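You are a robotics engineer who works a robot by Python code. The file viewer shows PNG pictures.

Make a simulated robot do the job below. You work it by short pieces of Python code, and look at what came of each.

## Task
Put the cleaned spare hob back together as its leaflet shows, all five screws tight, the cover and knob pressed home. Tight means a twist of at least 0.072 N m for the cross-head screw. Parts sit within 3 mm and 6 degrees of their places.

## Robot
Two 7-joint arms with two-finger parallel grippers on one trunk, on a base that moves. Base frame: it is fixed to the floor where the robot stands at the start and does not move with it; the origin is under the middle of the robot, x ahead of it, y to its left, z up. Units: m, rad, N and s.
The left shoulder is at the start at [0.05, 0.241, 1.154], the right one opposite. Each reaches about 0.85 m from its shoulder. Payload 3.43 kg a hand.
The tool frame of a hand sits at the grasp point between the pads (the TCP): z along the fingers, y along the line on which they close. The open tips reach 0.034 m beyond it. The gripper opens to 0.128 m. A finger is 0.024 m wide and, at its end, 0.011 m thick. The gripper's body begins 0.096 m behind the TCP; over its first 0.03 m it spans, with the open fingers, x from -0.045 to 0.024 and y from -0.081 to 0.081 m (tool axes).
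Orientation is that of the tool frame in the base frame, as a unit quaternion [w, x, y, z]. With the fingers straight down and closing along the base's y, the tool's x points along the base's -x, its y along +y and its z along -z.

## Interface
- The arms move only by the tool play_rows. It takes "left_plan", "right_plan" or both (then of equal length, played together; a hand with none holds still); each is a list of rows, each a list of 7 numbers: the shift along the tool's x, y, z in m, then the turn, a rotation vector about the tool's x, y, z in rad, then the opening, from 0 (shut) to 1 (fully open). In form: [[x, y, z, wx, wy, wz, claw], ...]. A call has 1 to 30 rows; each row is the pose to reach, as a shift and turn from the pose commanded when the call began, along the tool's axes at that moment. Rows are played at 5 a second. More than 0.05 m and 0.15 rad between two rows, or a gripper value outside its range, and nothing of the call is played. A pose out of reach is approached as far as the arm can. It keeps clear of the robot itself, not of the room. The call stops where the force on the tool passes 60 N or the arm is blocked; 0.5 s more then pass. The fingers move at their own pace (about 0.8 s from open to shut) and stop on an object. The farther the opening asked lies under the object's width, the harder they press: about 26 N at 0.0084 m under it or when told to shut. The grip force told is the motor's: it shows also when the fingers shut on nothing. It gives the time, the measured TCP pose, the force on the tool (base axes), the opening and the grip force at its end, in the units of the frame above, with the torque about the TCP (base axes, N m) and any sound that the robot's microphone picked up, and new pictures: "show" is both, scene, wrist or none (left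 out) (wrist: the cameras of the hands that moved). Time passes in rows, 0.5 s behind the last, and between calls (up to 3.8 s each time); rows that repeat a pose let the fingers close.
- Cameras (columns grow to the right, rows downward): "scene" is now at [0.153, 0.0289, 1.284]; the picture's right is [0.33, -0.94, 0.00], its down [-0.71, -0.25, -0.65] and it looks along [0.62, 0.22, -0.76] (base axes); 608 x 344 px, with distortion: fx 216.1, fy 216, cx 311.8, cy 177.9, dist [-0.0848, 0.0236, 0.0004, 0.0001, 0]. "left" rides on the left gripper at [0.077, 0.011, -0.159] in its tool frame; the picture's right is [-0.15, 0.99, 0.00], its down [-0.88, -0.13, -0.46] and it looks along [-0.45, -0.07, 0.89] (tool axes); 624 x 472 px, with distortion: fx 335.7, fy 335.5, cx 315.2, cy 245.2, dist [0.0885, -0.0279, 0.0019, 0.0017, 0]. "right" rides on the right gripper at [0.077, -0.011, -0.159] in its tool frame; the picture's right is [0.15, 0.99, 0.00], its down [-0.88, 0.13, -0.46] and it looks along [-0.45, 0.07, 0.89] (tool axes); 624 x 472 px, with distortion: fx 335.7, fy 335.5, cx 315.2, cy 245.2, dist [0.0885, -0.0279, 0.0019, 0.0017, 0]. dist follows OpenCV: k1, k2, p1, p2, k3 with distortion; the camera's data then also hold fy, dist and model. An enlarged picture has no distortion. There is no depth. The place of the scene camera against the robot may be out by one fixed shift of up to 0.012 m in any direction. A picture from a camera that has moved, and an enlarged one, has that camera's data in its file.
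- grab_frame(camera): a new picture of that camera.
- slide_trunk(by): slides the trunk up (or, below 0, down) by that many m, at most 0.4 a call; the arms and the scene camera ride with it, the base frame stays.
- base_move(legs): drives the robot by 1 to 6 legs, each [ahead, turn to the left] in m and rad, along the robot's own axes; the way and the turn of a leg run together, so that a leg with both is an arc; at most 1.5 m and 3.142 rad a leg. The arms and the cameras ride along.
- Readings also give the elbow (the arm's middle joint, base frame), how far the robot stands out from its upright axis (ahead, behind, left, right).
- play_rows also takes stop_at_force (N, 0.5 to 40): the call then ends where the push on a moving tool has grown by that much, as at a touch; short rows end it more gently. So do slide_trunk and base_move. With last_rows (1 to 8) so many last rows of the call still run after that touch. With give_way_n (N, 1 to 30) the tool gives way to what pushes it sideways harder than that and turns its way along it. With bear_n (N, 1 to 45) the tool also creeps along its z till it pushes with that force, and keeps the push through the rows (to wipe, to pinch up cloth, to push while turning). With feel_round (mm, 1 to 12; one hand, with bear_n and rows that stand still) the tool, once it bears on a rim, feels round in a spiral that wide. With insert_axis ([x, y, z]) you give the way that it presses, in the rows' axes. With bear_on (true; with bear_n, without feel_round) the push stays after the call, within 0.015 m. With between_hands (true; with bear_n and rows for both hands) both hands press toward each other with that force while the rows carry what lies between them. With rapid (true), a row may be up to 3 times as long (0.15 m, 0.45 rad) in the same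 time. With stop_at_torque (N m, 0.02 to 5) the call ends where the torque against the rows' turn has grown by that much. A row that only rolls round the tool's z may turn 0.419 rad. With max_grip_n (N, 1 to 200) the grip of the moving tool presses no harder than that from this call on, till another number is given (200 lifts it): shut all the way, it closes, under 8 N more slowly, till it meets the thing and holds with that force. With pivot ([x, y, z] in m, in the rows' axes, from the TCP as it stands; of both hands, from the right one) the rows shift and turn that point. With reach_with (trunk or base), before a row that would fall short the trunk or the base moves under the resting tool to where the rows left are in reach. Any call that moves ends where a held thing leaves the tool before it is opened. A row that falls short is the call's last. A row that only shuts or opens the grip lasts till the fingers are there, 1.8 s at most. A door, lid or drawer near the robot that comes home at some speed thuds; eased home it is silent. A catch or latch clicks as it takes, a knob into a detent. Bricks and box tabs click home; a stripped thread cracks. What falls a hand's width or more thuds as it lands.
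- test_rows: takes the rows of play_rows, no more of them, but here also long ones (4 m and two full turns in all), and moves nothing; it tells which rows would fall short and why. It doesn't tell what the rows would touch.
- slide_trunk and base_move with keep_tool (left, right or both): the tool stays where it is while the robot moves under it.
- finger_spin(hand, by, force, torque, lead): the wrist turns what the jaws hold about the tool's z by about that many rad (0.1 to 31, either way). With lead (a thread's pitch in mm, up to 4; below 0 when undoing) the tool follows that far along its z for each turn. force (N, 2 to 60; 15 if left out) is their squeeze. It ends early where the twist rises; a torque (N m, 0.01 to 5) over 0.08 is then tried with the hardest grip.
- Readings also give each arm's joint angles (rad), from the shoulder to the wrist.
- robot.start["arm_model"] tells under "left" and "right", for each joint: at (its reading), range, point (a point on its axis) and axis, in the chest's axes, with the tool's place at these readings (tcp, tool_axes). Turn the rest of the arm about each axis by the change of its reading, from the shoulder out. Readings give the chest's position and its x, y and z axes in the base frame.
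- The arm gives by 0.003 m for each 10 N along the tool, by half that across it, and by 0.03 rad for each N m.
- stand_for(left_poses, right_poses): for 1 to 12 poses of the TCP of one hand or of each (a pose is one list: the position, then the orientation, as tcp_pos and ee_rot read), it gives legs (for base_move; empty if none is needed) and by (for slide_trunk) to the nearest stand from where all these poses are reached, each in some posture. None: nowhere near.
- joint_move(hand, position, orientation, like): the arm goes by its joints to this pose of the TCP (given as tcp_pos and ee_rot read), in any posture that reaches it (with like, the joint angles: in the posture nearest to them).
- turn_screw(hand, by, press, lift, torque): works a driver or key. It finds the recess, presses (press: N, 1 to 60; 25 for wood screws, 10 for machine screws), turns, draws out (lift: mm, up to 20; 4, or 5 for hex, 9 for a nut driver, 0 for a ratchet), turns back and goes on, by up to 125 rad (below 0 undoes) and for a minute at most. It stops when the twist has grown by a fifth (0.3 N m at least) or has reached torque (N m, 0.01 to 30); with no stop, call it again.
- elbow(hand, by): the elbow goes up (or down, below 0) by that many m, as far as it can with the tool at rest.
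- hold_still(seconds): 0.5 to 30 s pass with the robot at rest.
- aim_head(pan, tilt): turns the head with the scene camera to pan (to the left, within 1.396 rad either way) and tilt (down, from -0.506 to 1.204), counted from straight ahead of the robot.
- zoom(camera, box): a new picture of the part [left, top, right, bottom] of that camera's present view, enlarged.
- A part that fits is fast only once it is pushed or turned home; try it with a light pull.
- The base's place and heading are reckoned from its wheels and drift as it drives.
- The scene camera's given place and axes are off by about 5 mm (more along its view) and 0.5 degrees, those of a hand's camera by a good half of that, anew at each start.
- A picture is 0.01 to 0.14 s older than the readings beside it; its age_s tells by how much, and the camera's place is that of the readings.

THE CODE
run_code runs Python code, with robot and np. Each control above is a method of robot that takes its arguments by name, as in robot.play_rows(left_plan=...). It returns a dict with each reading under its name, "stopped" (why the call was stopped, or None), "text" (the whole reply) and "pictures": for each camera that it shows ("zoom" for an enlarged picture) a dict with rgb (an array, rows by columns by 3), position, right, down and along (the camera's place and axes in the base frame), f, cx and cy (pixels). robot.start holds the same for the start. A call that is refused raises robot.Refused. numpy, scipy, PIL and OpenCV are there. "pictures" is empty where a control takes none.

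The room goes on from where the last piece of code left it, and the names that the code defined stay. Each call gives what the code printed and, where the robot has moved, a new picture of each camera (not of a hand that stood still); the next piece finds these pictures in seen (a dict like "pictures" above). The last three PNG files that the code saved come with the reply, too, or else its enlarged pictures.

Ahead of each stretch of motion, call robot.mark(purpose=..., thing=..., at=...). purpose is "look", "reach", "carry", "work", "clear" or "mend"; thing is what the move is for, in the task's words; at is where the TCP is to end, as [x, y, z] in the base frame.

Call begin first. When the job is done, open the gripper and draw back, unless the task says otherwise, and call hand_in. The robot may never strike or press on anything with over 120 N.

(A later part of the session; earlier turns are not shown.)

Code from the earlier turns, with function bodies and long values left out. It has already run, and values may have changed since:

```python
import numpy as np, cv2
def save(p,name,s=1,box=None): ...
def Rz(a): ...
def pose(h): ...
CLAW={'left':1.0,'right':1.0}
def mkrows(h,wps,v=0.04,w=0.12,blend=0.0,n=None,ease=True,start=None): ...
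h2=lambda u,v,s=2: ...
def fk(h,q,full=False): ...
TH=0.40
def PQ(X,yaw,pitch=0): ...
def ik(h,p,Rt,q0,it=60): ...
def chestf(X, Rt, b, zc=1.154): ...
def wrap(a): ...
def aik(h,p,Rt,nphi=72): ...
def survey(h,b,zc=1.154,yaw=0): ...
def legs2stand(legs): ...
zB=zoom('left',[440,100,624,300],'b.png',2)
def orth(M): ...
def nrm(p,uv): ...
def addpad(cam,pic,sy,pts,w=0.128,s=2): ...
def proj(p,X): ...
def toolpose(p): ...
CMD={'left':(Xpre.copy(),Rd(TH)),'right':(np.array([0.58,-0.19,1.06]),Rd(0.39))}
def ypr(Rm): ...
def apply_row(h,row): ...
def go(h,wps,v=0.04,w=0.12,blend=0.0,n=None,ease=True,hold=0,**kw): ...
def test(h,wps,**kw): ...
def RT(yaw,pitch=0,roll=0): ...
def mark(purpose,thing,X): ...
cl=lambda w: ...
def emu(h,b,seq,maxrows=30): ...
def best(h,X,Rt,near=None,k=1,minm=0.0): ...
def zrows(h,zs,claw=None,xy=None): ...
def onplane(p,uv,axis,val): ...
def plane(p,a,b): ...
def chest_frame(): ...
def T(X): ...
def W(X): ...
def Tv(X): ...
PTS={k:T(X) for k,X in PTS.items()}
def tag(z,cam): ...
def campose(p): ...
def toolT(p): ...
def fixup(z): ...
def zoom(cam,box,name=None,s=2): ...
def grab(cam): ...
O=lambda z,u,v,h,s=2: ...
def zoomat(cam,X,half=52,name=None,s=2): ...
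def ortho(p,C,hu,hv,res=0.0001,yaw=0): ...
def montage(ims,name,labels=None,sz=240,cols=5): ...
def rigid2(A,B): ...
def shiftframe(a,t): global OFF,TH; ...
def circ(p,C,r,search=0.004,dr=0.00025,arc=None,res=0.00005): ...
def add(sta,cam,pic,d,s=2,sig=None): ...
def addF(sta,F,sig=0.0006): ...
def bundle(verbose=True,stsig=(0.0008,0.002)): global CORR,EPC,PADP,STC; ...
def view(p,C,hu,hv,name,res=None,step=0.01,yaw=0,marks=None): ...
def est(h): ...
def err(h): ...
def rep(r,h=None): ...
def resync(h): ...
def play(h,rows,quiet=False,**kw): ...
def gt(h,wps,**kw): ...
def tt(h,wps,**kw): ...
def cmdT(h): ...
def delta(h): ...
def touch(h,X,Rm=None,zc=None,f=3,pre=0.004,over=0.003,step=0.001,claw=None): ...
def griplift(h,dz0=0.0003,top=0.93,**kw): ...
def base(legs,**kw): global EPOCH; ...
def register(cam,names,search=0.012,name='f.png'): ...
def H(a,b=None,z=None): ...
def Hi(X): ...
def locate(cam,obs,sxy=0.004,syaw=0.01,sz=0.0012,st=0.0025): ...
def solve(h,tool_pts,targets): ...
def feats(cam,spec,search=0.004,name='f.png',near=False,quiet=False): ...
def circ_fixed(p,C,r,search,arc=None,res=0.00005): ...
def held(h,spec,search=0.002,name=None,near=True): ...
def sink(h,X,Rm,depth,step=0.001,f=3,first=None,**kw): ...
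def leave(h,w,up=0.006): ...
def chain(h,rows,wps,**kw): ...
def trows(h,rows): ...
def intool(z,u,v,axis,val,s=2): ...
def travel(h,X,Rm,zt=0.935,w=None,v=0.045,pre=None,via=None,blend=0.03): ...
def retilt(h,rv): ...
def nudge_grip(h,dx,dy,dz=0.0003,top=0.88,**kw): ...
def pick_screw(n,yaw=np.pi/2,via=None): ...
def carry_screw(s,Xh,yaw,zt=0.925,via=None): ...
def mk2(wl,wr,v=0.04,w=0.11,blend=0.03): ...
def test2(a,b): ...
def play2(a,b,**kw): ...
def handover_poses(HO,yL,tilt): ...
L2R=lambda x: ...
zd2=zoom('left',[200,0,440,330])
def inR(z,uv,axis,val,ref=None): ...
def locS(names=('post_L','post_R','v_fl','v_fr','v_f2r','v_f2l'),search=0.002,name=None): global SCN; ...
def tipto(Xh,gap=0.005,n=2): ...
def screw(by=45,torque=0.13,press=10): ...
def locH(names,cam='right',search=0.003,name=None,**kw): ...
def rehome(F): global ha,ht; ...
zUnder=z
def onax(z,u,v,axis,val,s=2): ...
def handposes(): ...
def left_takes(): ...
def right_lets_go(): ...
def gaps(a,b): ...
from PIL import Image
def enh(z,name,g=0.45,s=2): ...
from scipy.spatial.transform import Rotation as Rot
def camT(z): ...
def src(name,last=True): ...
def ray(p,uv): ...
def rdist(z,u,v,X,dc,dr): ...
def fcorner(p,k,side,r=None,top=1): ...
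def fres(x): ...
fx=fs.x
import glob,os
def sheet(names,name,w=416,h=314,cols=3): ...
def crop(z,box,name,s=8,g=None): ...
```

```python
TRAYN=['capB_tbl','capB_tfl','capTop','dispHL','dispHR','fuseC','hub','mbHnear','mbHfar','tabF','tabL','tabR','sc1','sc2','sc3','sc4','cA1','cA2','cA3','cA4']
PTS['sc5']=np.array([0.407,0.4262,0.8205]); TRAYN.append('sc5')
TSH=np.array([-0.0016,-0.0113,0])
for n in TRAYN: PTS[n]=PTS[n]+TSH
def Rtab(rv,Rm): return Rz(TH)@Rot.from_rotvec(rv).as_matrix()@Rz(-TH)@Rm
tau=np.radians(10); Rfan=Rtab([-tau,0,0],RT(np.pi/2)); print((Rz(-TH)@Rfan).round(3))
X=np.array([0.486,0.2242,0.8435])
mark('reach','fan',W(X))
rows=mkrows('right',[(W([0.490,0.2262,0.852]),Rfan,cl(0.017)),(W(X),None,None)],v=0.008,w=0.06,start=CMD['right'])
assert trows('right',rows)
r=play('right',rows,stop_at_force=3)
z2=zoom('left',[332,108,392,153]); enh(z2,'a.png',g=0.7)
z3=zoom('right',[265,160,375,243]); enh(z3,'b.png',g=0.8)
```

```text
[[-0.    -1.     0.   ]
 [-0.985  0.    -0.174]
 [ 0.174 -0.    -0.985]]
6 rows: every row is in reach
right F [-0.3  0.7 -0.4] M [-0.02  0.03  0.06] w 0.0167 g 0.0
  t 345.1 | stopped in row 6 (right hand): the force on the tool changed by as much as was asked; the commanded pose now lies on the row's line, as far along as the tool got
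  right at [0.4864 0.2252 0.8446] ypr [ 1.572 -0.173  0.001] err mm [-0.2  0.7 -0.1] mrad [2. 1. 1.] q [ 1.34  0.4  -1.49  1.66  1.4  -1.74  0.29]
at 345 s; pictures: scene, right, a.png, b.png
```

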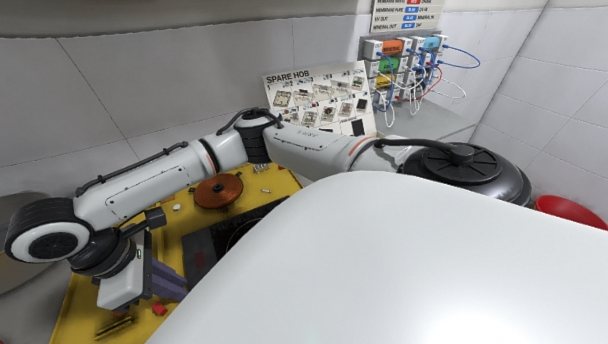

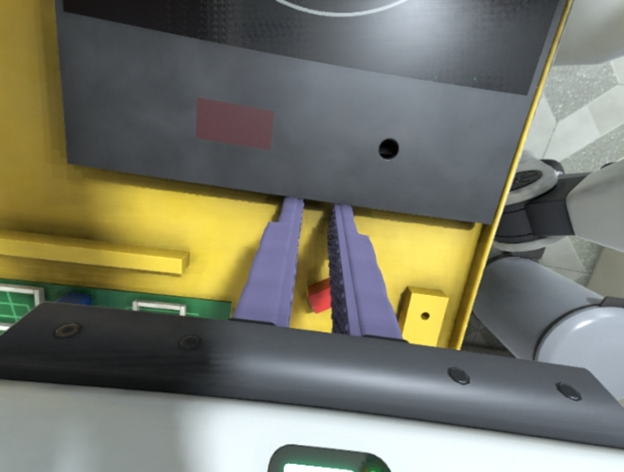

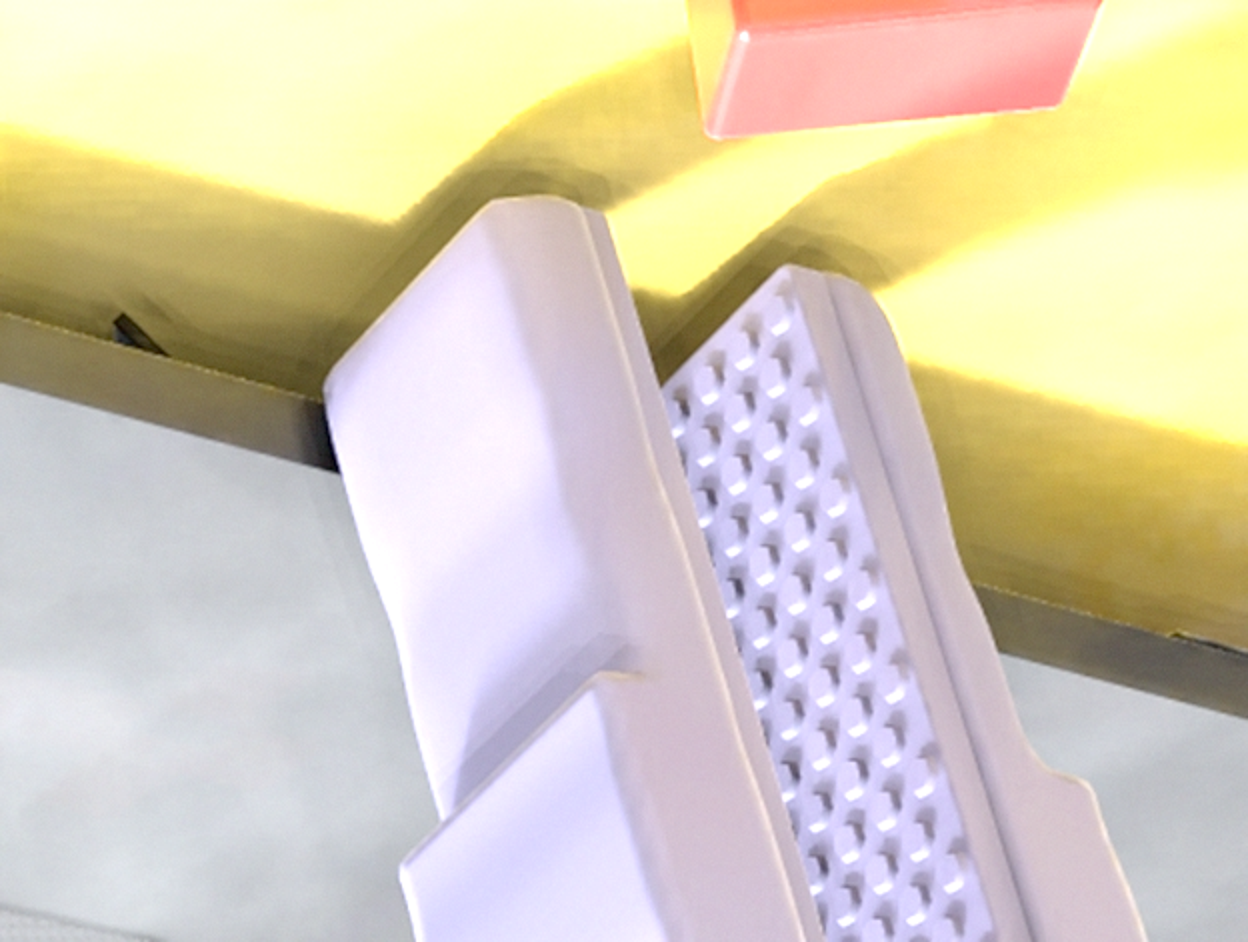

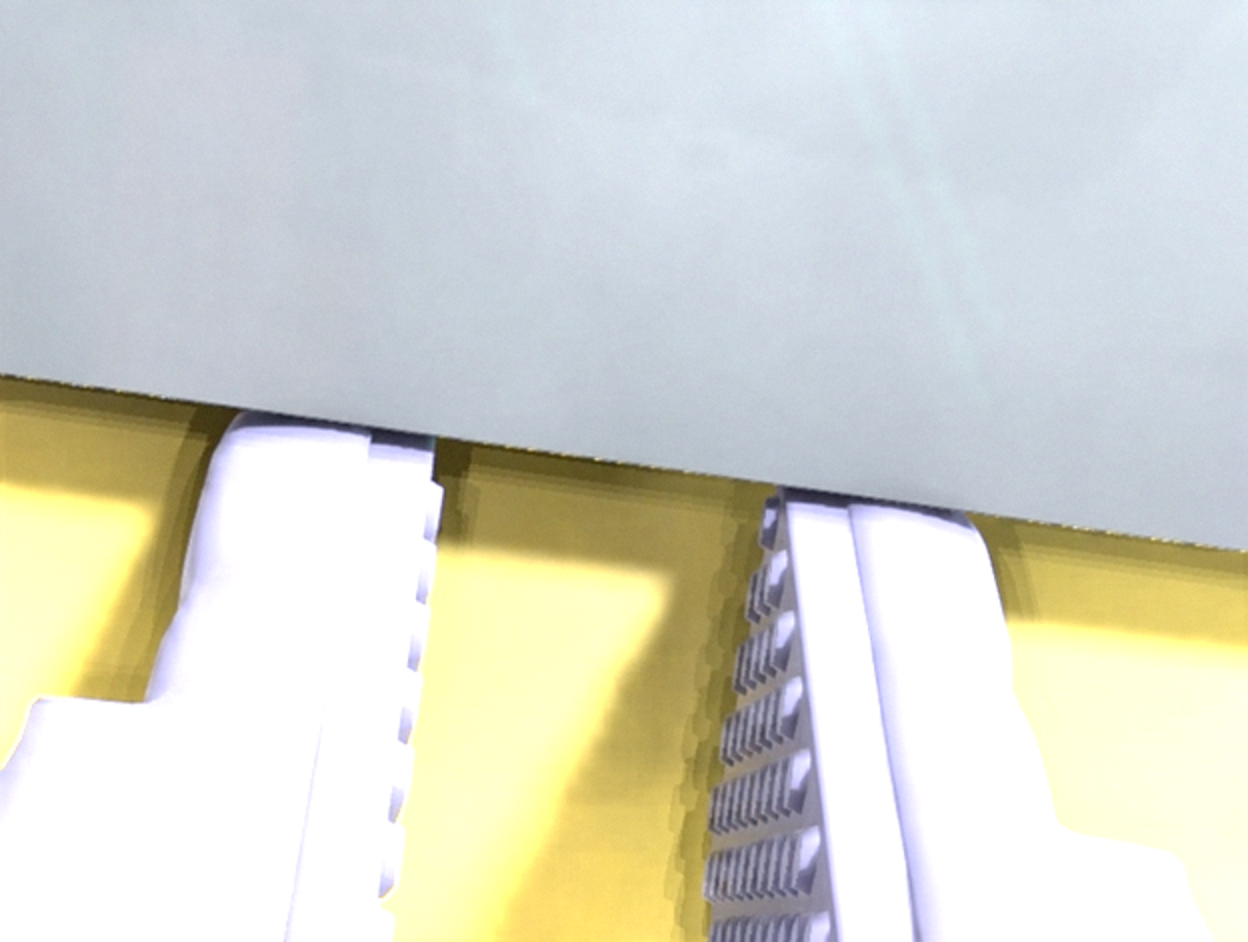

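```python
p_,M_=toolT(z3); print(p_,cmdT('right'))
for zz in [0.819,0.8205,0.822]:
    a,b=O(z3,0,375,zz),O(z3,1247,548,zz); print(zz,a,b,(M_.T@(a-p_)*1000).round(1),(M_.T@(b-p_)*1000).round(1))
print('pad corner',intool(z3,787,503,0,0.012)*1000,intool(z3,432,452,0,0.012)*1000, intool(z3,787,503,2,0.030)*1000)
# fingers in the left picture
dcL=fx[8:11]; drL=fx[11:14]
def OL(z,u,v,h):
    c,d=ray(z,h2(u,v,2)); d=Rot.from_rotvec(drL).apply(d); c=c+dcL; return c+d*(h-c[2])/d[2]
for q in [(-0.012,-0.0085,0.034),(-0.012,0.0085,0.034),(0.012,0.0085,0.034),(0.012,-0.0085,0.034)]:
    X=p_+M_@np.array(q); print(q,X,proj(z2,X)*2)
print(OL(z2,786,265,0.809),OL(z2,603,212,0.809),OL(z2,125,313,0.805),fcorner(fx,1,-1,top=-1)[0])
print(OL(z2,0,382,0.8200),OL(z2,338,470,0.8205),OL(z2,1000,650,0.8215),OL(z2,0,310,0.815),OL(z2,975,585,0.8165))
r=robot.hold_still(seconds=0.5) if False else None
Image.new('RGB',(8,8)).save('x.png')
```

```text
[0.4866 0.2235 0.8455] [0.4866 0.2245 0.8447]
0.819 [0.5186 0.2063 0.819 ] [0.4528 0.2058 0.819 ] [ 12.5 -32.   29. ] [12.8 33.8 29.1]
0.8205 [0.5185 0.2061 0.8205] [0.4532 0.2056 0.8205] [ 13.  -31.8  27.6] [13.3 33.5 27.7]
0.822 [0.5183 0.2058 0.822 ] [0.4535 0.2054 0.822 ] [ 13.5 -31.7  26.2] [13.8 33.1 26.3]
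pad corner [12.      9.2988 28.1178] [12.     -9.3852 28.0898] [11.3359  9.4971 30.    ]
(-0.012, -0.0085, 0.034) [0.4951 0.2295 0.8099] [771.0248 271.7748]
(-0.012, 0.0085, 0.034) [0.4781 0.2295 0.8099] [603.1697 226.9048]
(0.012, 0.0085, 0.034) [0.4781 0.2058 0.8141] [411.7598 429.0457]
(0.012, -0.0085, 0.034) [0.4951 0.2059 0.814 ] [577.2762 468.9942]
[0.4968 0.2286 0.809 ] [0.4779 0.2291 0.809 ] [0.4567 0.198  0.805 ] [0.4575 0.1974 0.8046]
[0.4356 0.2073 0.82  ] [0.468  0.207  0.8205] [0.5395 0.2051 0.8215] [0.4354 0.2087 0.815 ] [0.5371 0.2058 0.8165]
at 345 s; pictures: x.png
```

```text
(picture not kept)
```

```python
w=CLAW['right']
r=play('right',[[0.0002,0.0003,0.002,0,0,0,w],[0.0004,0.0005,0.0032,0,0,0,w],[0.0008,0.0005,0.0042,0,0,0,w],[0.0014,0.0005,0.0044,0,0,0,w]],stop_at_force=4)
z3=zoom('right',[265,160,375,243]); p_,M_=toolT(z3); print(p_)
r=play('right',[[0,0,0,0,0,0,0.0]],max_grip_n=9)
z2=zoom('left',[332,108,392,153]); enh(z2,'a.png',g=0.7)
z3=zoom('right',[265,160,375,243]); enh(z3,'b.png',g=0.8)
z7=zoom('right',[368,132,412,165]); enh(z7,'c.png')
```

```text
right F [ 0.3 -0.6  0.4] M [-0.06  0.05 -0.01] w 0.0167 g 0.0
  t 346.2 | stopped in row 3 (right hand): the force on the tool changed by as much as was asked; the commanded pose now lies on the row's line, as far along as the tool got
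  right at [0.4862 0.2252 0.8447] ypr [ 1.572 -0.172  0.001] err mm [ 0.2 -0.2  0.1] mrad [2. 1. 1.] q [ 1.34  0.4  -1.49  1.66  1.4  -1.74  0.29]
[0.4865 0.2235 0.8455]
right F [-0.4 -0.2  1. ] M [-0.02 -0.01  0.01] w 0.0 g 3.9
  t 347.6 | 
  right at [0.4866 0.2255 0.8442] ypr [ 1.572 -0.174  0.001] err mm [ 0.6  0.1 -0.3] mrad [1. 1. 1.] q [ 1.34  0.39 -1.49  1.66  1.4  -1.74  0.29]
at 348 s; pictures: scene, right, a.png, b.png, c.png
```

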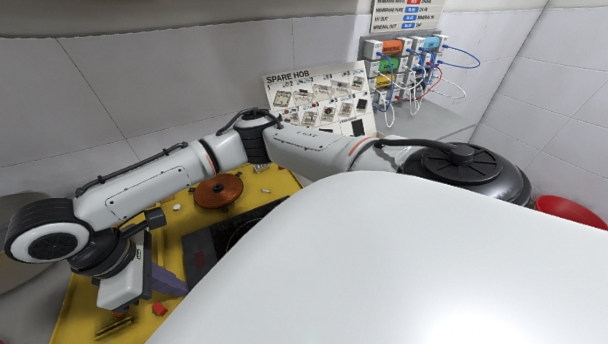

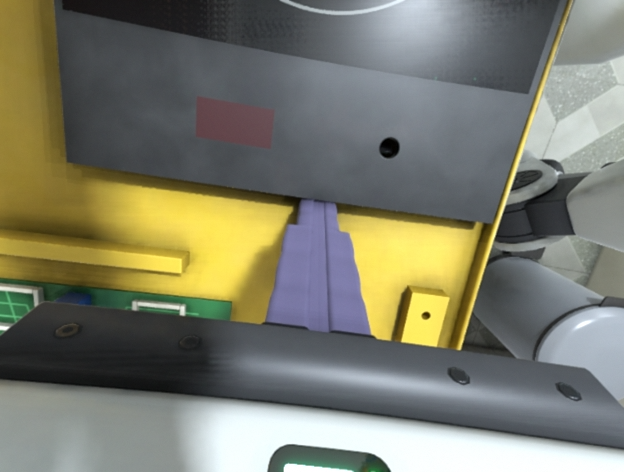

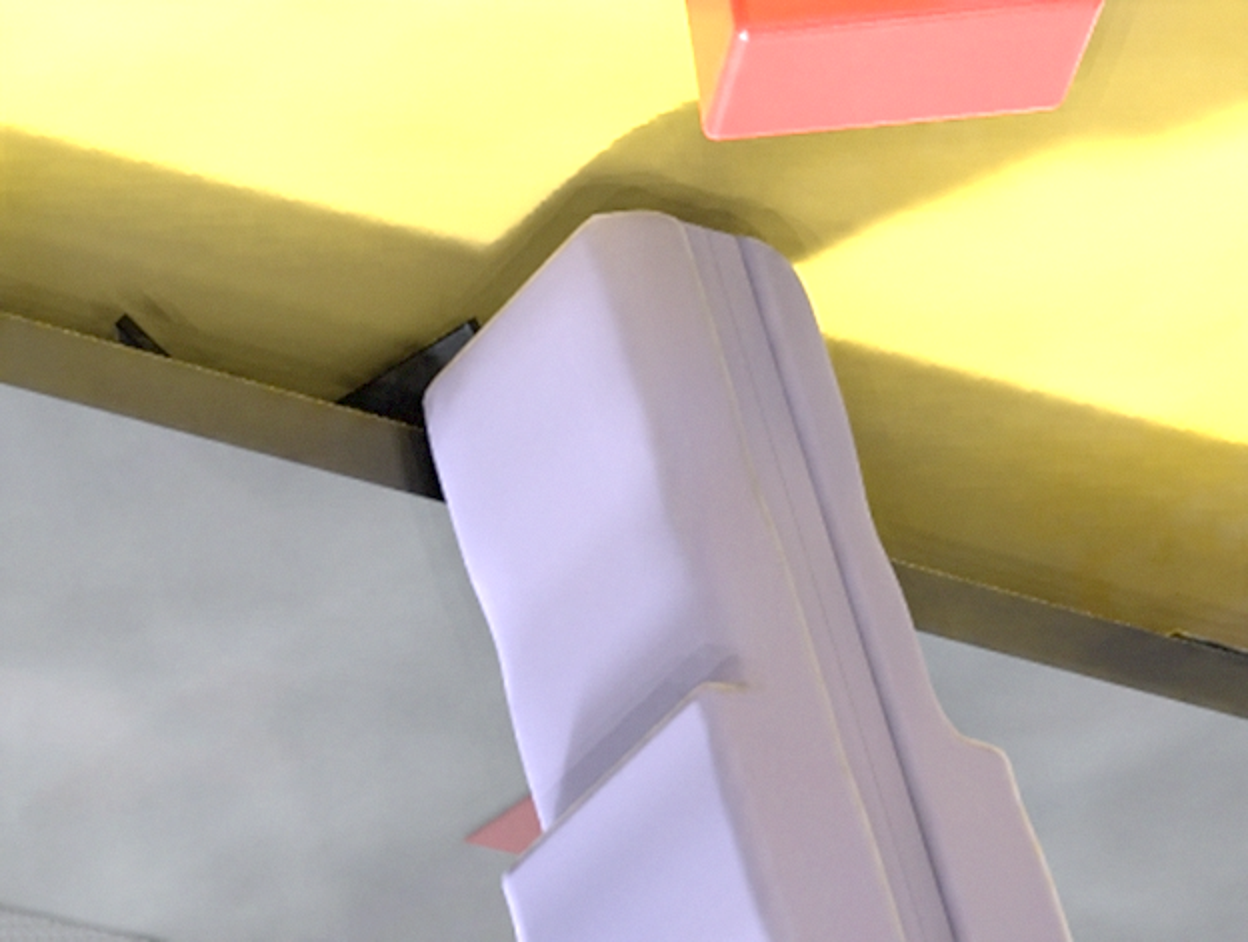

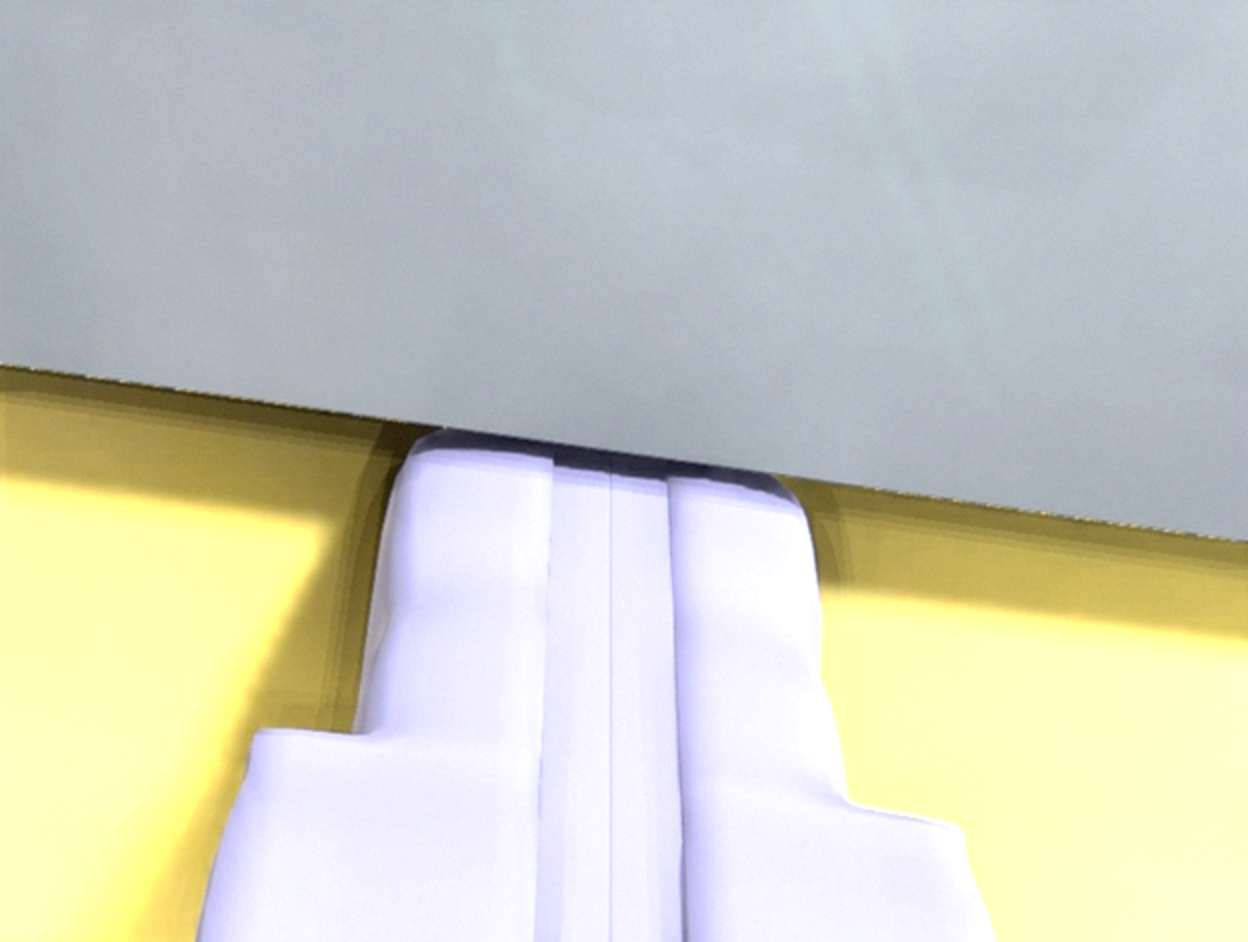

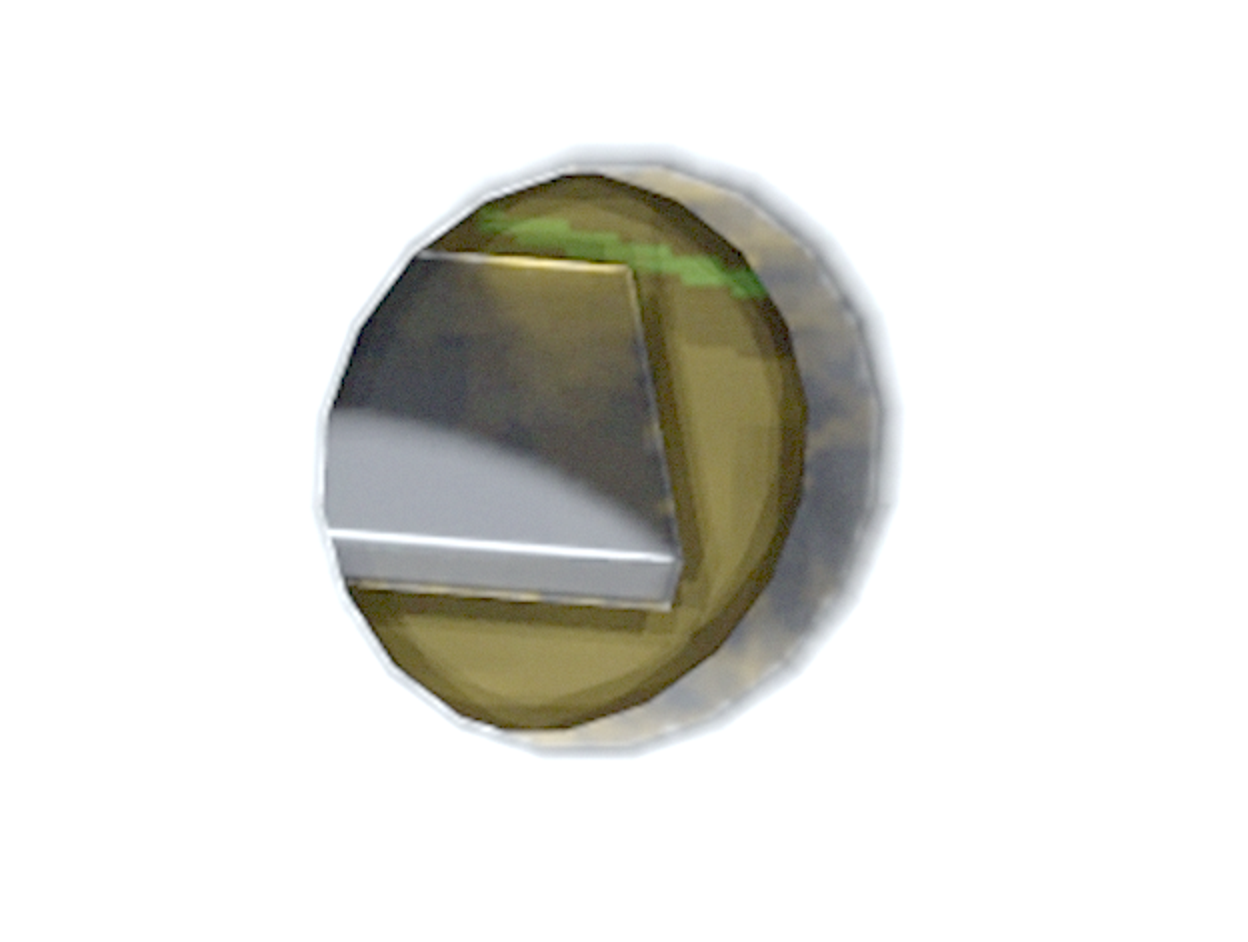

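```python
mark('mend','fan',W([0.486,0.2245,0.841]))
w=cl(0.017)
r=play('right',[[-0.0008,0,0,0,0,0,w],[-0.0016,0.0003,0,0,0,0,w],[-0.0018,0.0005,0.0005,0,0,0,w],[-0.0018,0.0005,0.0025,0,0,0,w],[-0.0018,0.0005,0.0040,0,0,0,w]],stop_at_force=5)
z3=zoom('right',[265,160,375,243]); p_,M_=toolT(z3); print(p_)
z2=zoom('left',[332,108,392,153]); enh(z2,'a.png',g=0.7)
enh(z3,'b.png',g=0.8)
```

```text
right F [-0.3 -0.4  0.6] M [-0.01  0.01 -0.02] w 0.0169 g 0.2
  t 349.4 | 
  right at [0.4863 0.2266 0.8396] ypr [ 1.572 -0.174  0.002] err mm [ 0.7  0.2 -0.7] mrad [1. 1. 1.] q [ 1.33  0.39 -1.5   1.65  1.4  -1.74  0.28]
[0.486  0.2262 0.8394]
at 349 s; pictures: scene, right, a.png, b.png
```

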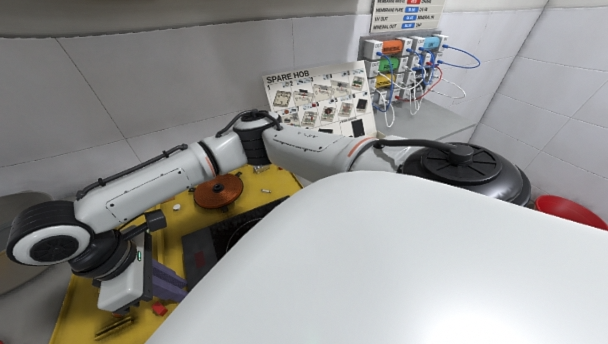

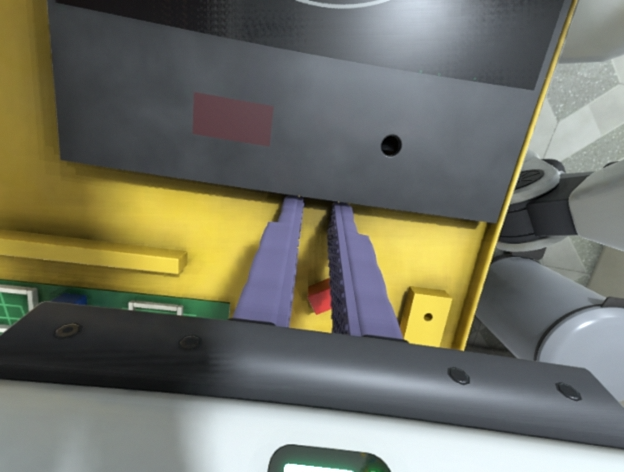

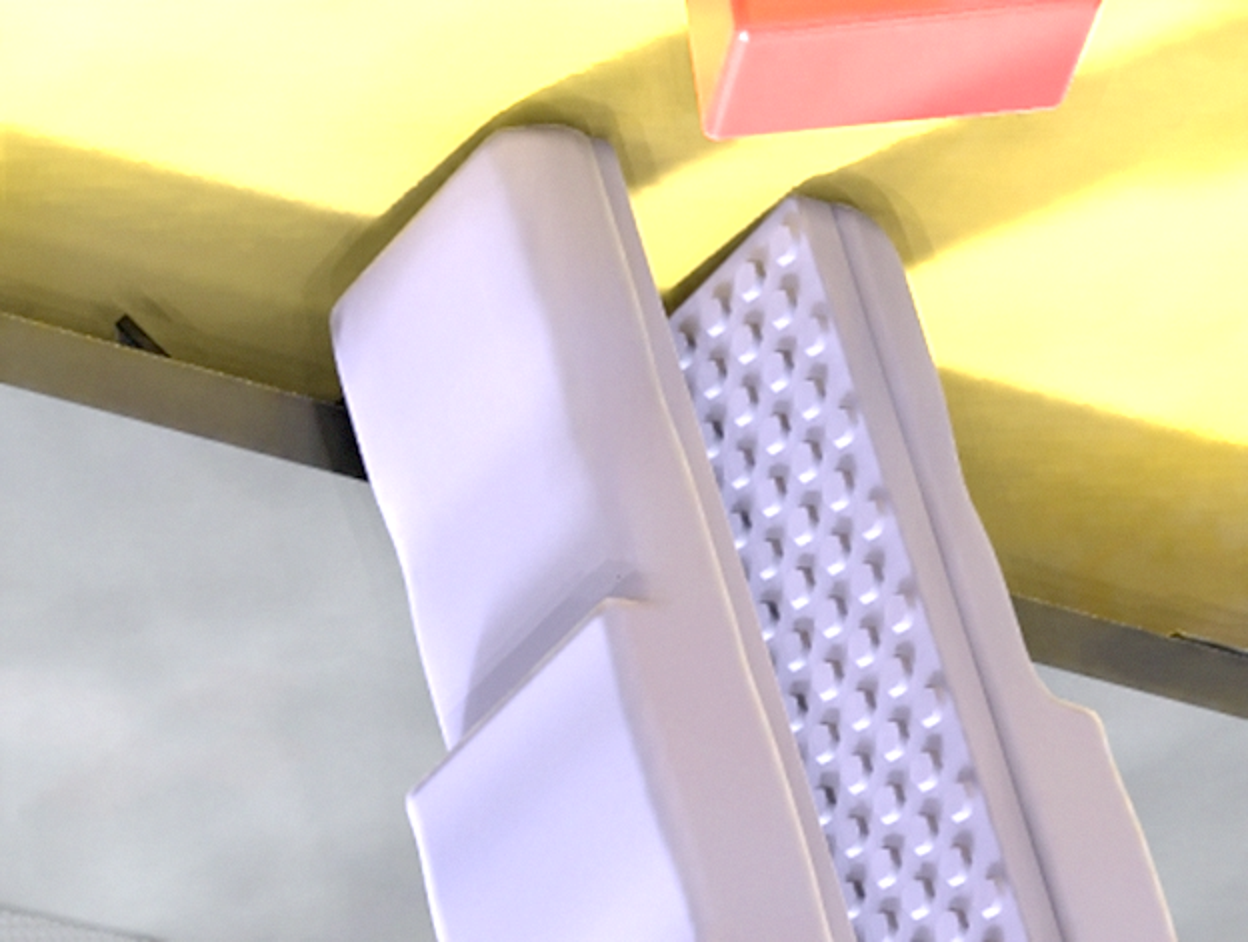

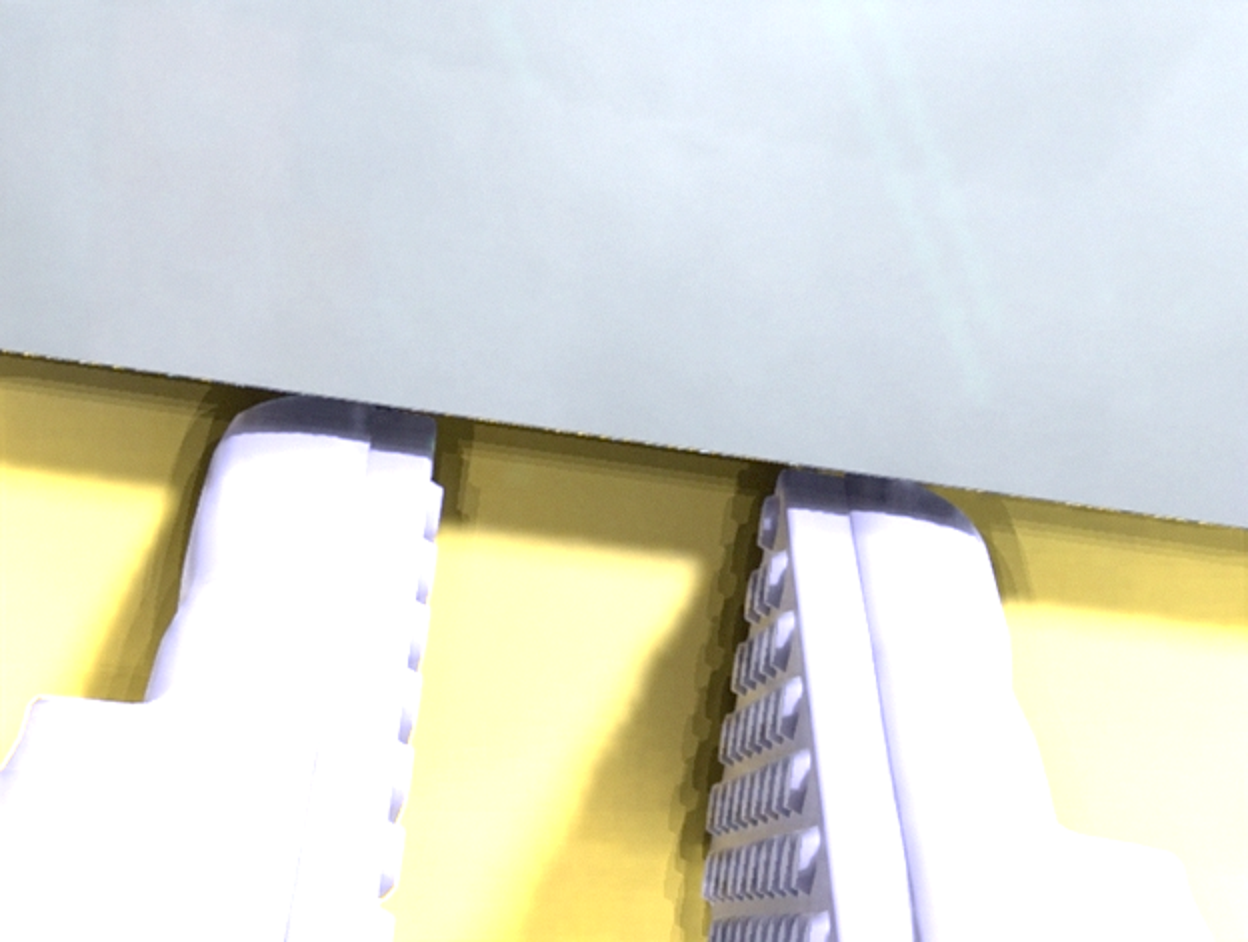

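```python
print('tip corner',intool(z3,781,472,2,0.034)*1000,intool(z3,432,418,2,0.034)*1000)
a=O(z3,600,440,0.8205); print(a,(M_.T@(a-p_)*1000).round(1))
X0=cmdT('right'); p0,R0=CMD['right']; w=CLAW['right']
rows=[[float(a) for a in R0.T@(W(X0+[0,-d,0.0004])-p0)]+[0,0,0,w] for d in (0.001,0.002,0.003,0.004,0.005)]
r=play('right',rows,stop_at_force=3)
z3=zoom('right',[265,160,375,243]); p_,M_=toolT(z3); print(p_); enh(z3,'b.png',g=0.8)
z2=zoom('left',[332,108,392,153]); enh(z2,'a.png',g=0.7)
```

```text
tip corner [11.6058  9.2975 34.    ] [11.7999 -9.5973 34.    ]
[0.4871 0.2066 0.8205] [16.  -1.2 22. ]
right F [0.3 0.3 0.3] M [0.04 0.01 0.  ] w 0.0169 g 0.1
  t 351.1 | stopped in row 5 (right hand): the force on the tool changed by as much as was asked; the commanded pose now lies on the row's line, as far along as the tool got
  right at [0.4868 0.224  0.8404] ypr [ 1.572 -0.174  0.002] err mm [ 1.2  0.  -0.3] mrad [0. 2. 1.] q [ 1.33  0.4  -1.5   1.66  1.4  -1.74  0.29]
[0.4864 0.2232 0.8409]
at 351 s; pictures: scene, b.png, a.png
```

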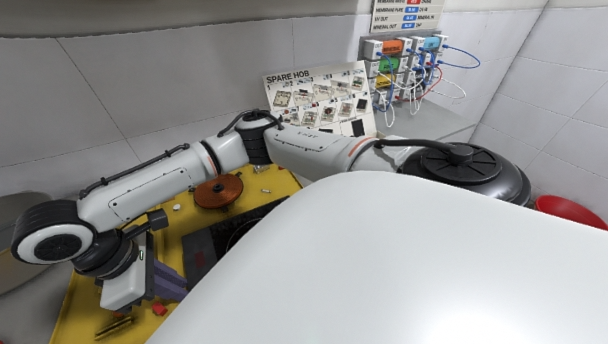

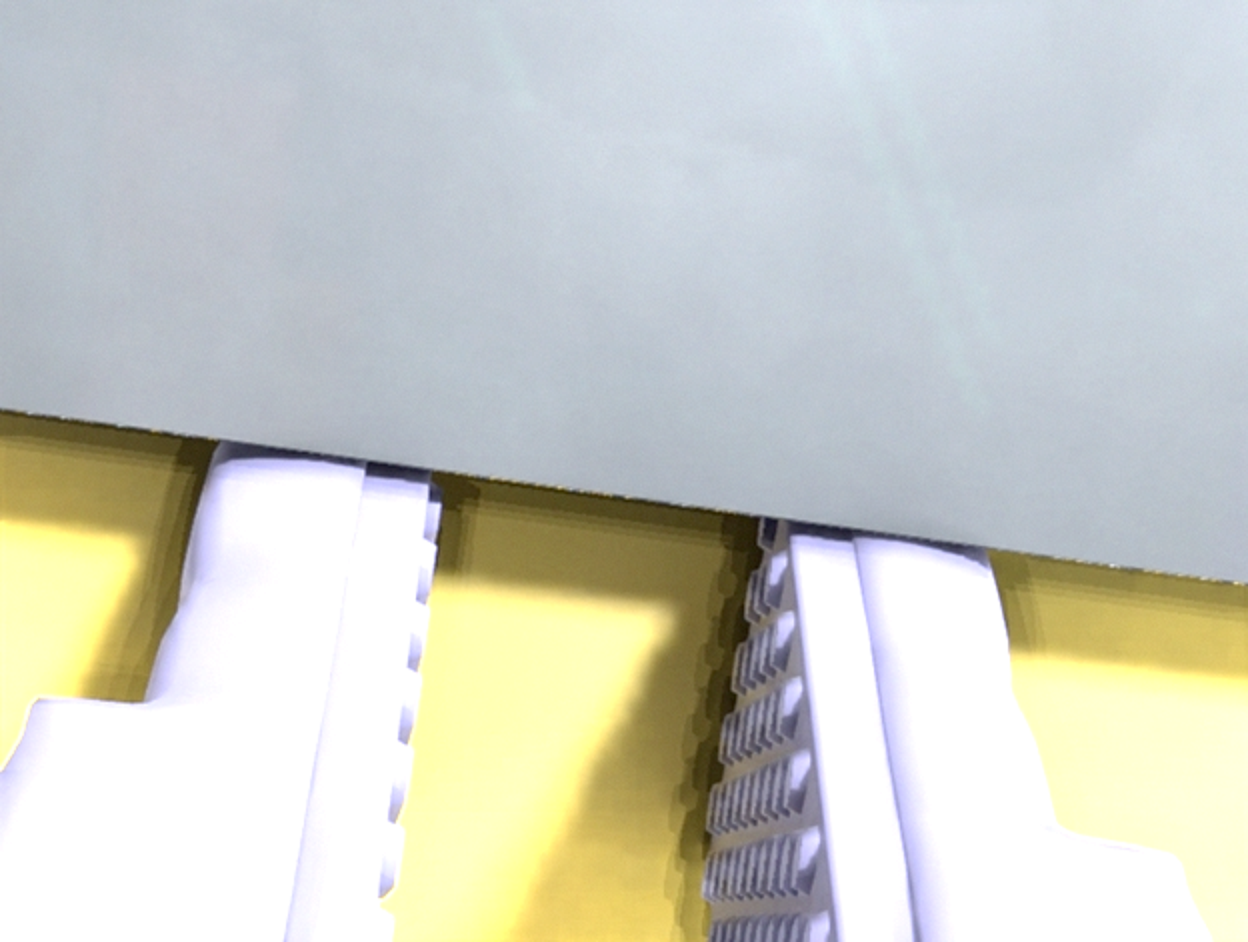

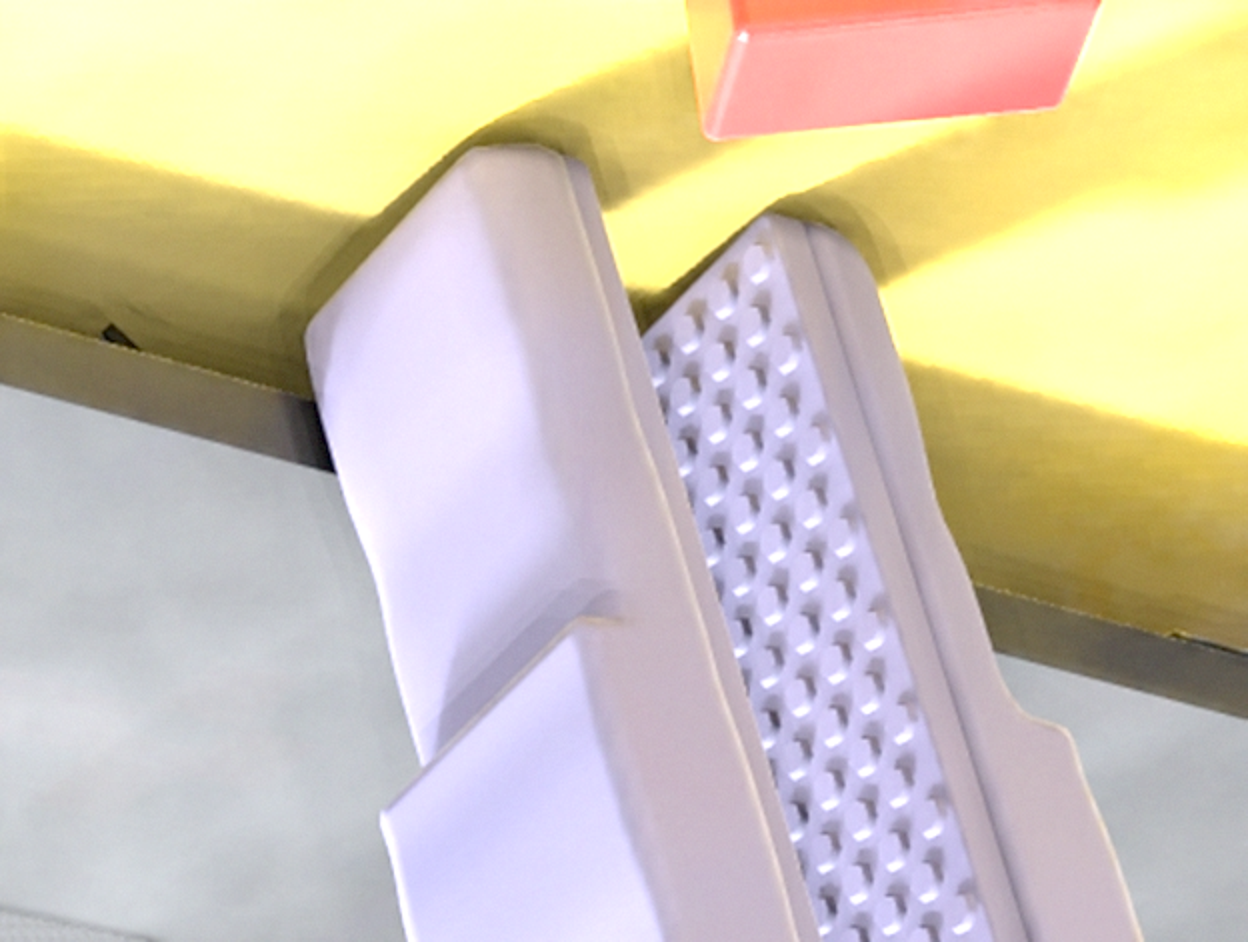

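```python
a=O(z3,600,494,0.8205); print(a,(M_.T@(a-p_)*1000).round(1))
mark('work','fan',W([0.4812,0.2245,0.845]))
r=play('right',[[-0.0003,0.001,-0.003,0,0,0,CLAW['right']],[-0.0003,0.003,-0.0052,0,0,0,0.05],[-0.0001,0.0046,-0.0055,0,0,0,0.0],[0.0001,0.0048,-0.0053,0,0,0,0.0]],max_grip_n=200)
z3=zoom('right',[265,160,375,243]); p_,M_=toolT(z3); print(p_); enh(z3,'b.png',g=0.8)
z2=zoom('left',[332,108,392,153]); enh(z2,'a.png',g=0.7)
```

```text
[0.4871 0.2066 0.8205] [12.9 -0.7 23. ]
right F [0.1 0.2 0.3] M [ 0.04  0.01 -0.01] w 0.0 g 20.1
  t 352.0 | 
  right at [0.4815 0.2247 0.8467] ypr [ 1.572 -0.172  0.002] err mm [ 0.7 -0.1  0.8] mrad [2. 2. 1.] q [ 1.33  0.39 -1.49  1.67  1.4  -1.75  0.3 ]
[0.4812 0.2233 0.8474]
at 352 s; pictures: scene, right, b.png, a.png
```

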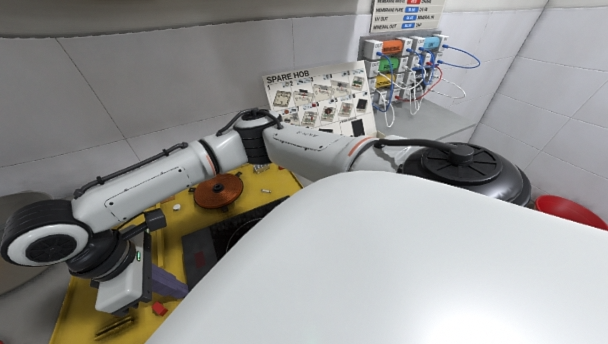

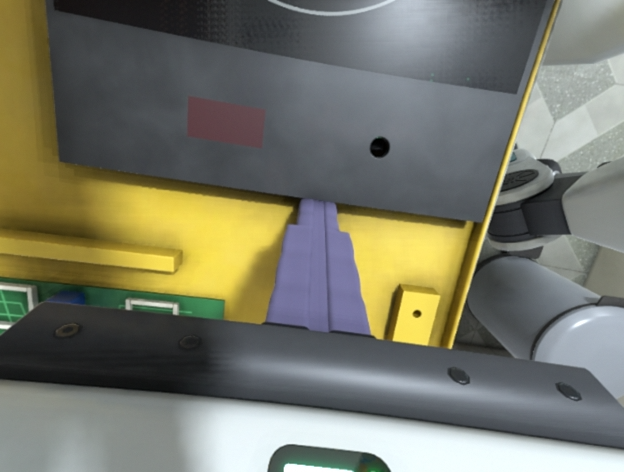

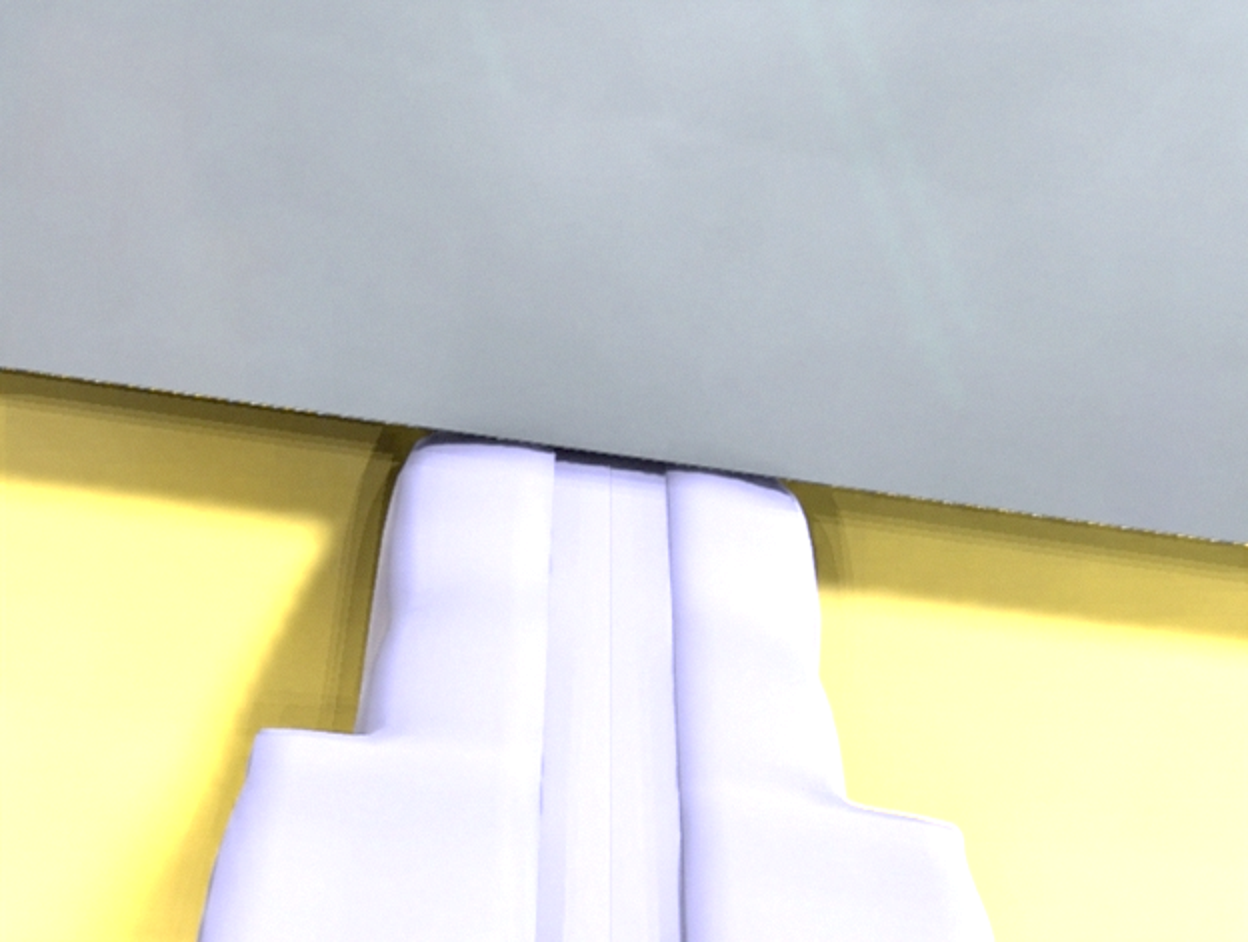

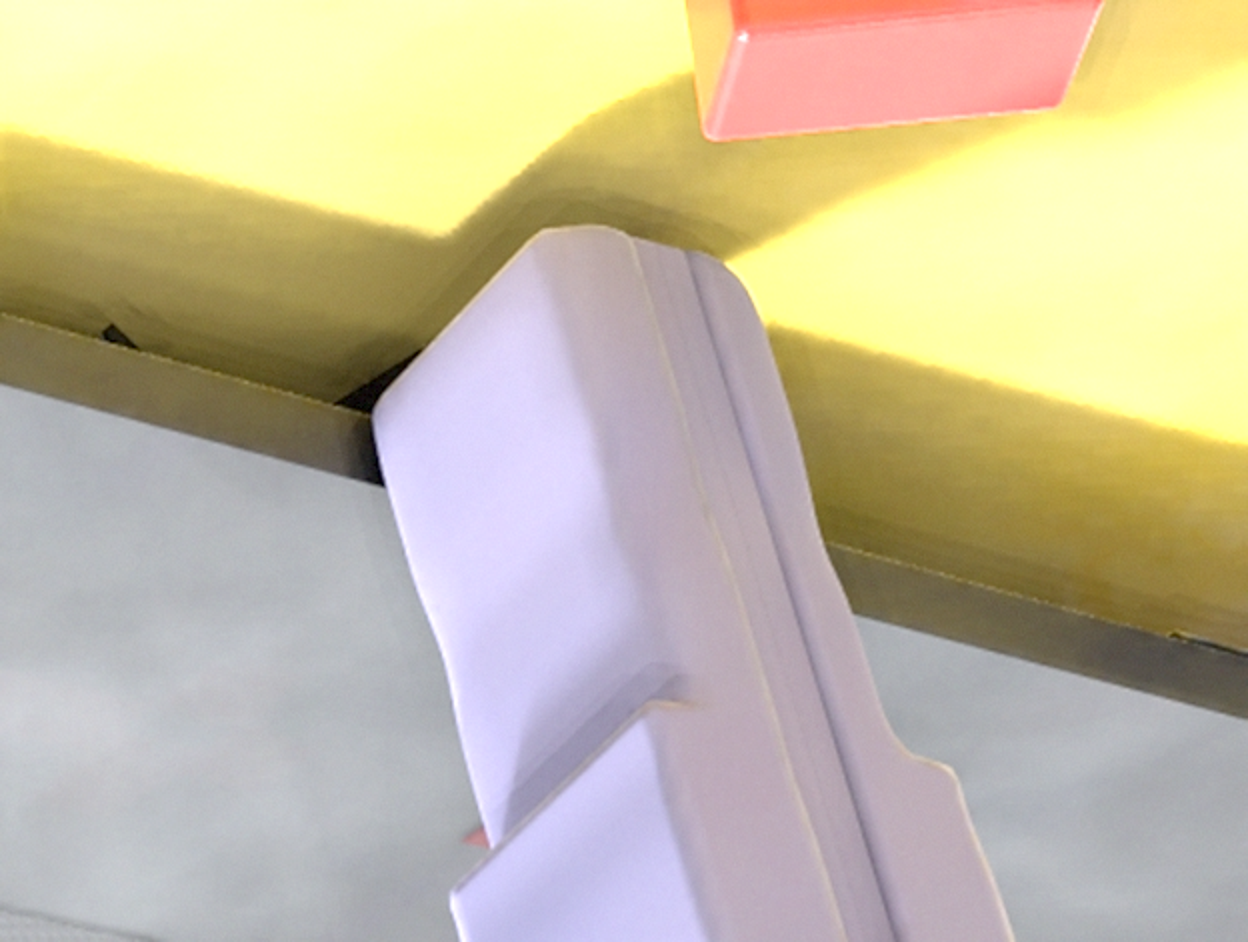

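```python
X0=cmdT('right'); p0,R0=CMD['right']
mark('work','fan',W(X0+[0.003,0.014,-0.002]))
rows=[[float(a) for a in R0.T@(W(X0+[du,d,0])-p0)]+[0,0,0,0.0] for du,d in ((0,0),(0,0),(0,0),(0,0),(0,0.001),(0,0.003),(0.0005,0.006),(0.0015,0.010),(0.003,0.014))]
r=play('right',rows,bear_n=4)
z3=zoom('right',[245,130,395,243]); p_,M_=toolT(z3); print(p_); enh(z3,'b.png',g=0.8)
z2=zoom('left',[327,100,397,153]); enh(z2,'a.png',g=0.7)
```

```text
right F [-2.7 -3.1  7.1] M [-0.16  0.07 -0.02] w 0.0 g 20.3
  t 354.3 | 
  right at [0.4848 0.2361 0.8395] ypr [ 1.572 -0.177  0.004] err mm [0. 0. 0.] mrad [-3.  4.  0.] q [ 1.33  0.35 -1.49  1.61  1.4  -1.74  0.28]
[0.4854 0.2359 0.8394]
at 354 s; pictures: scene, right, b.png, a.png
```

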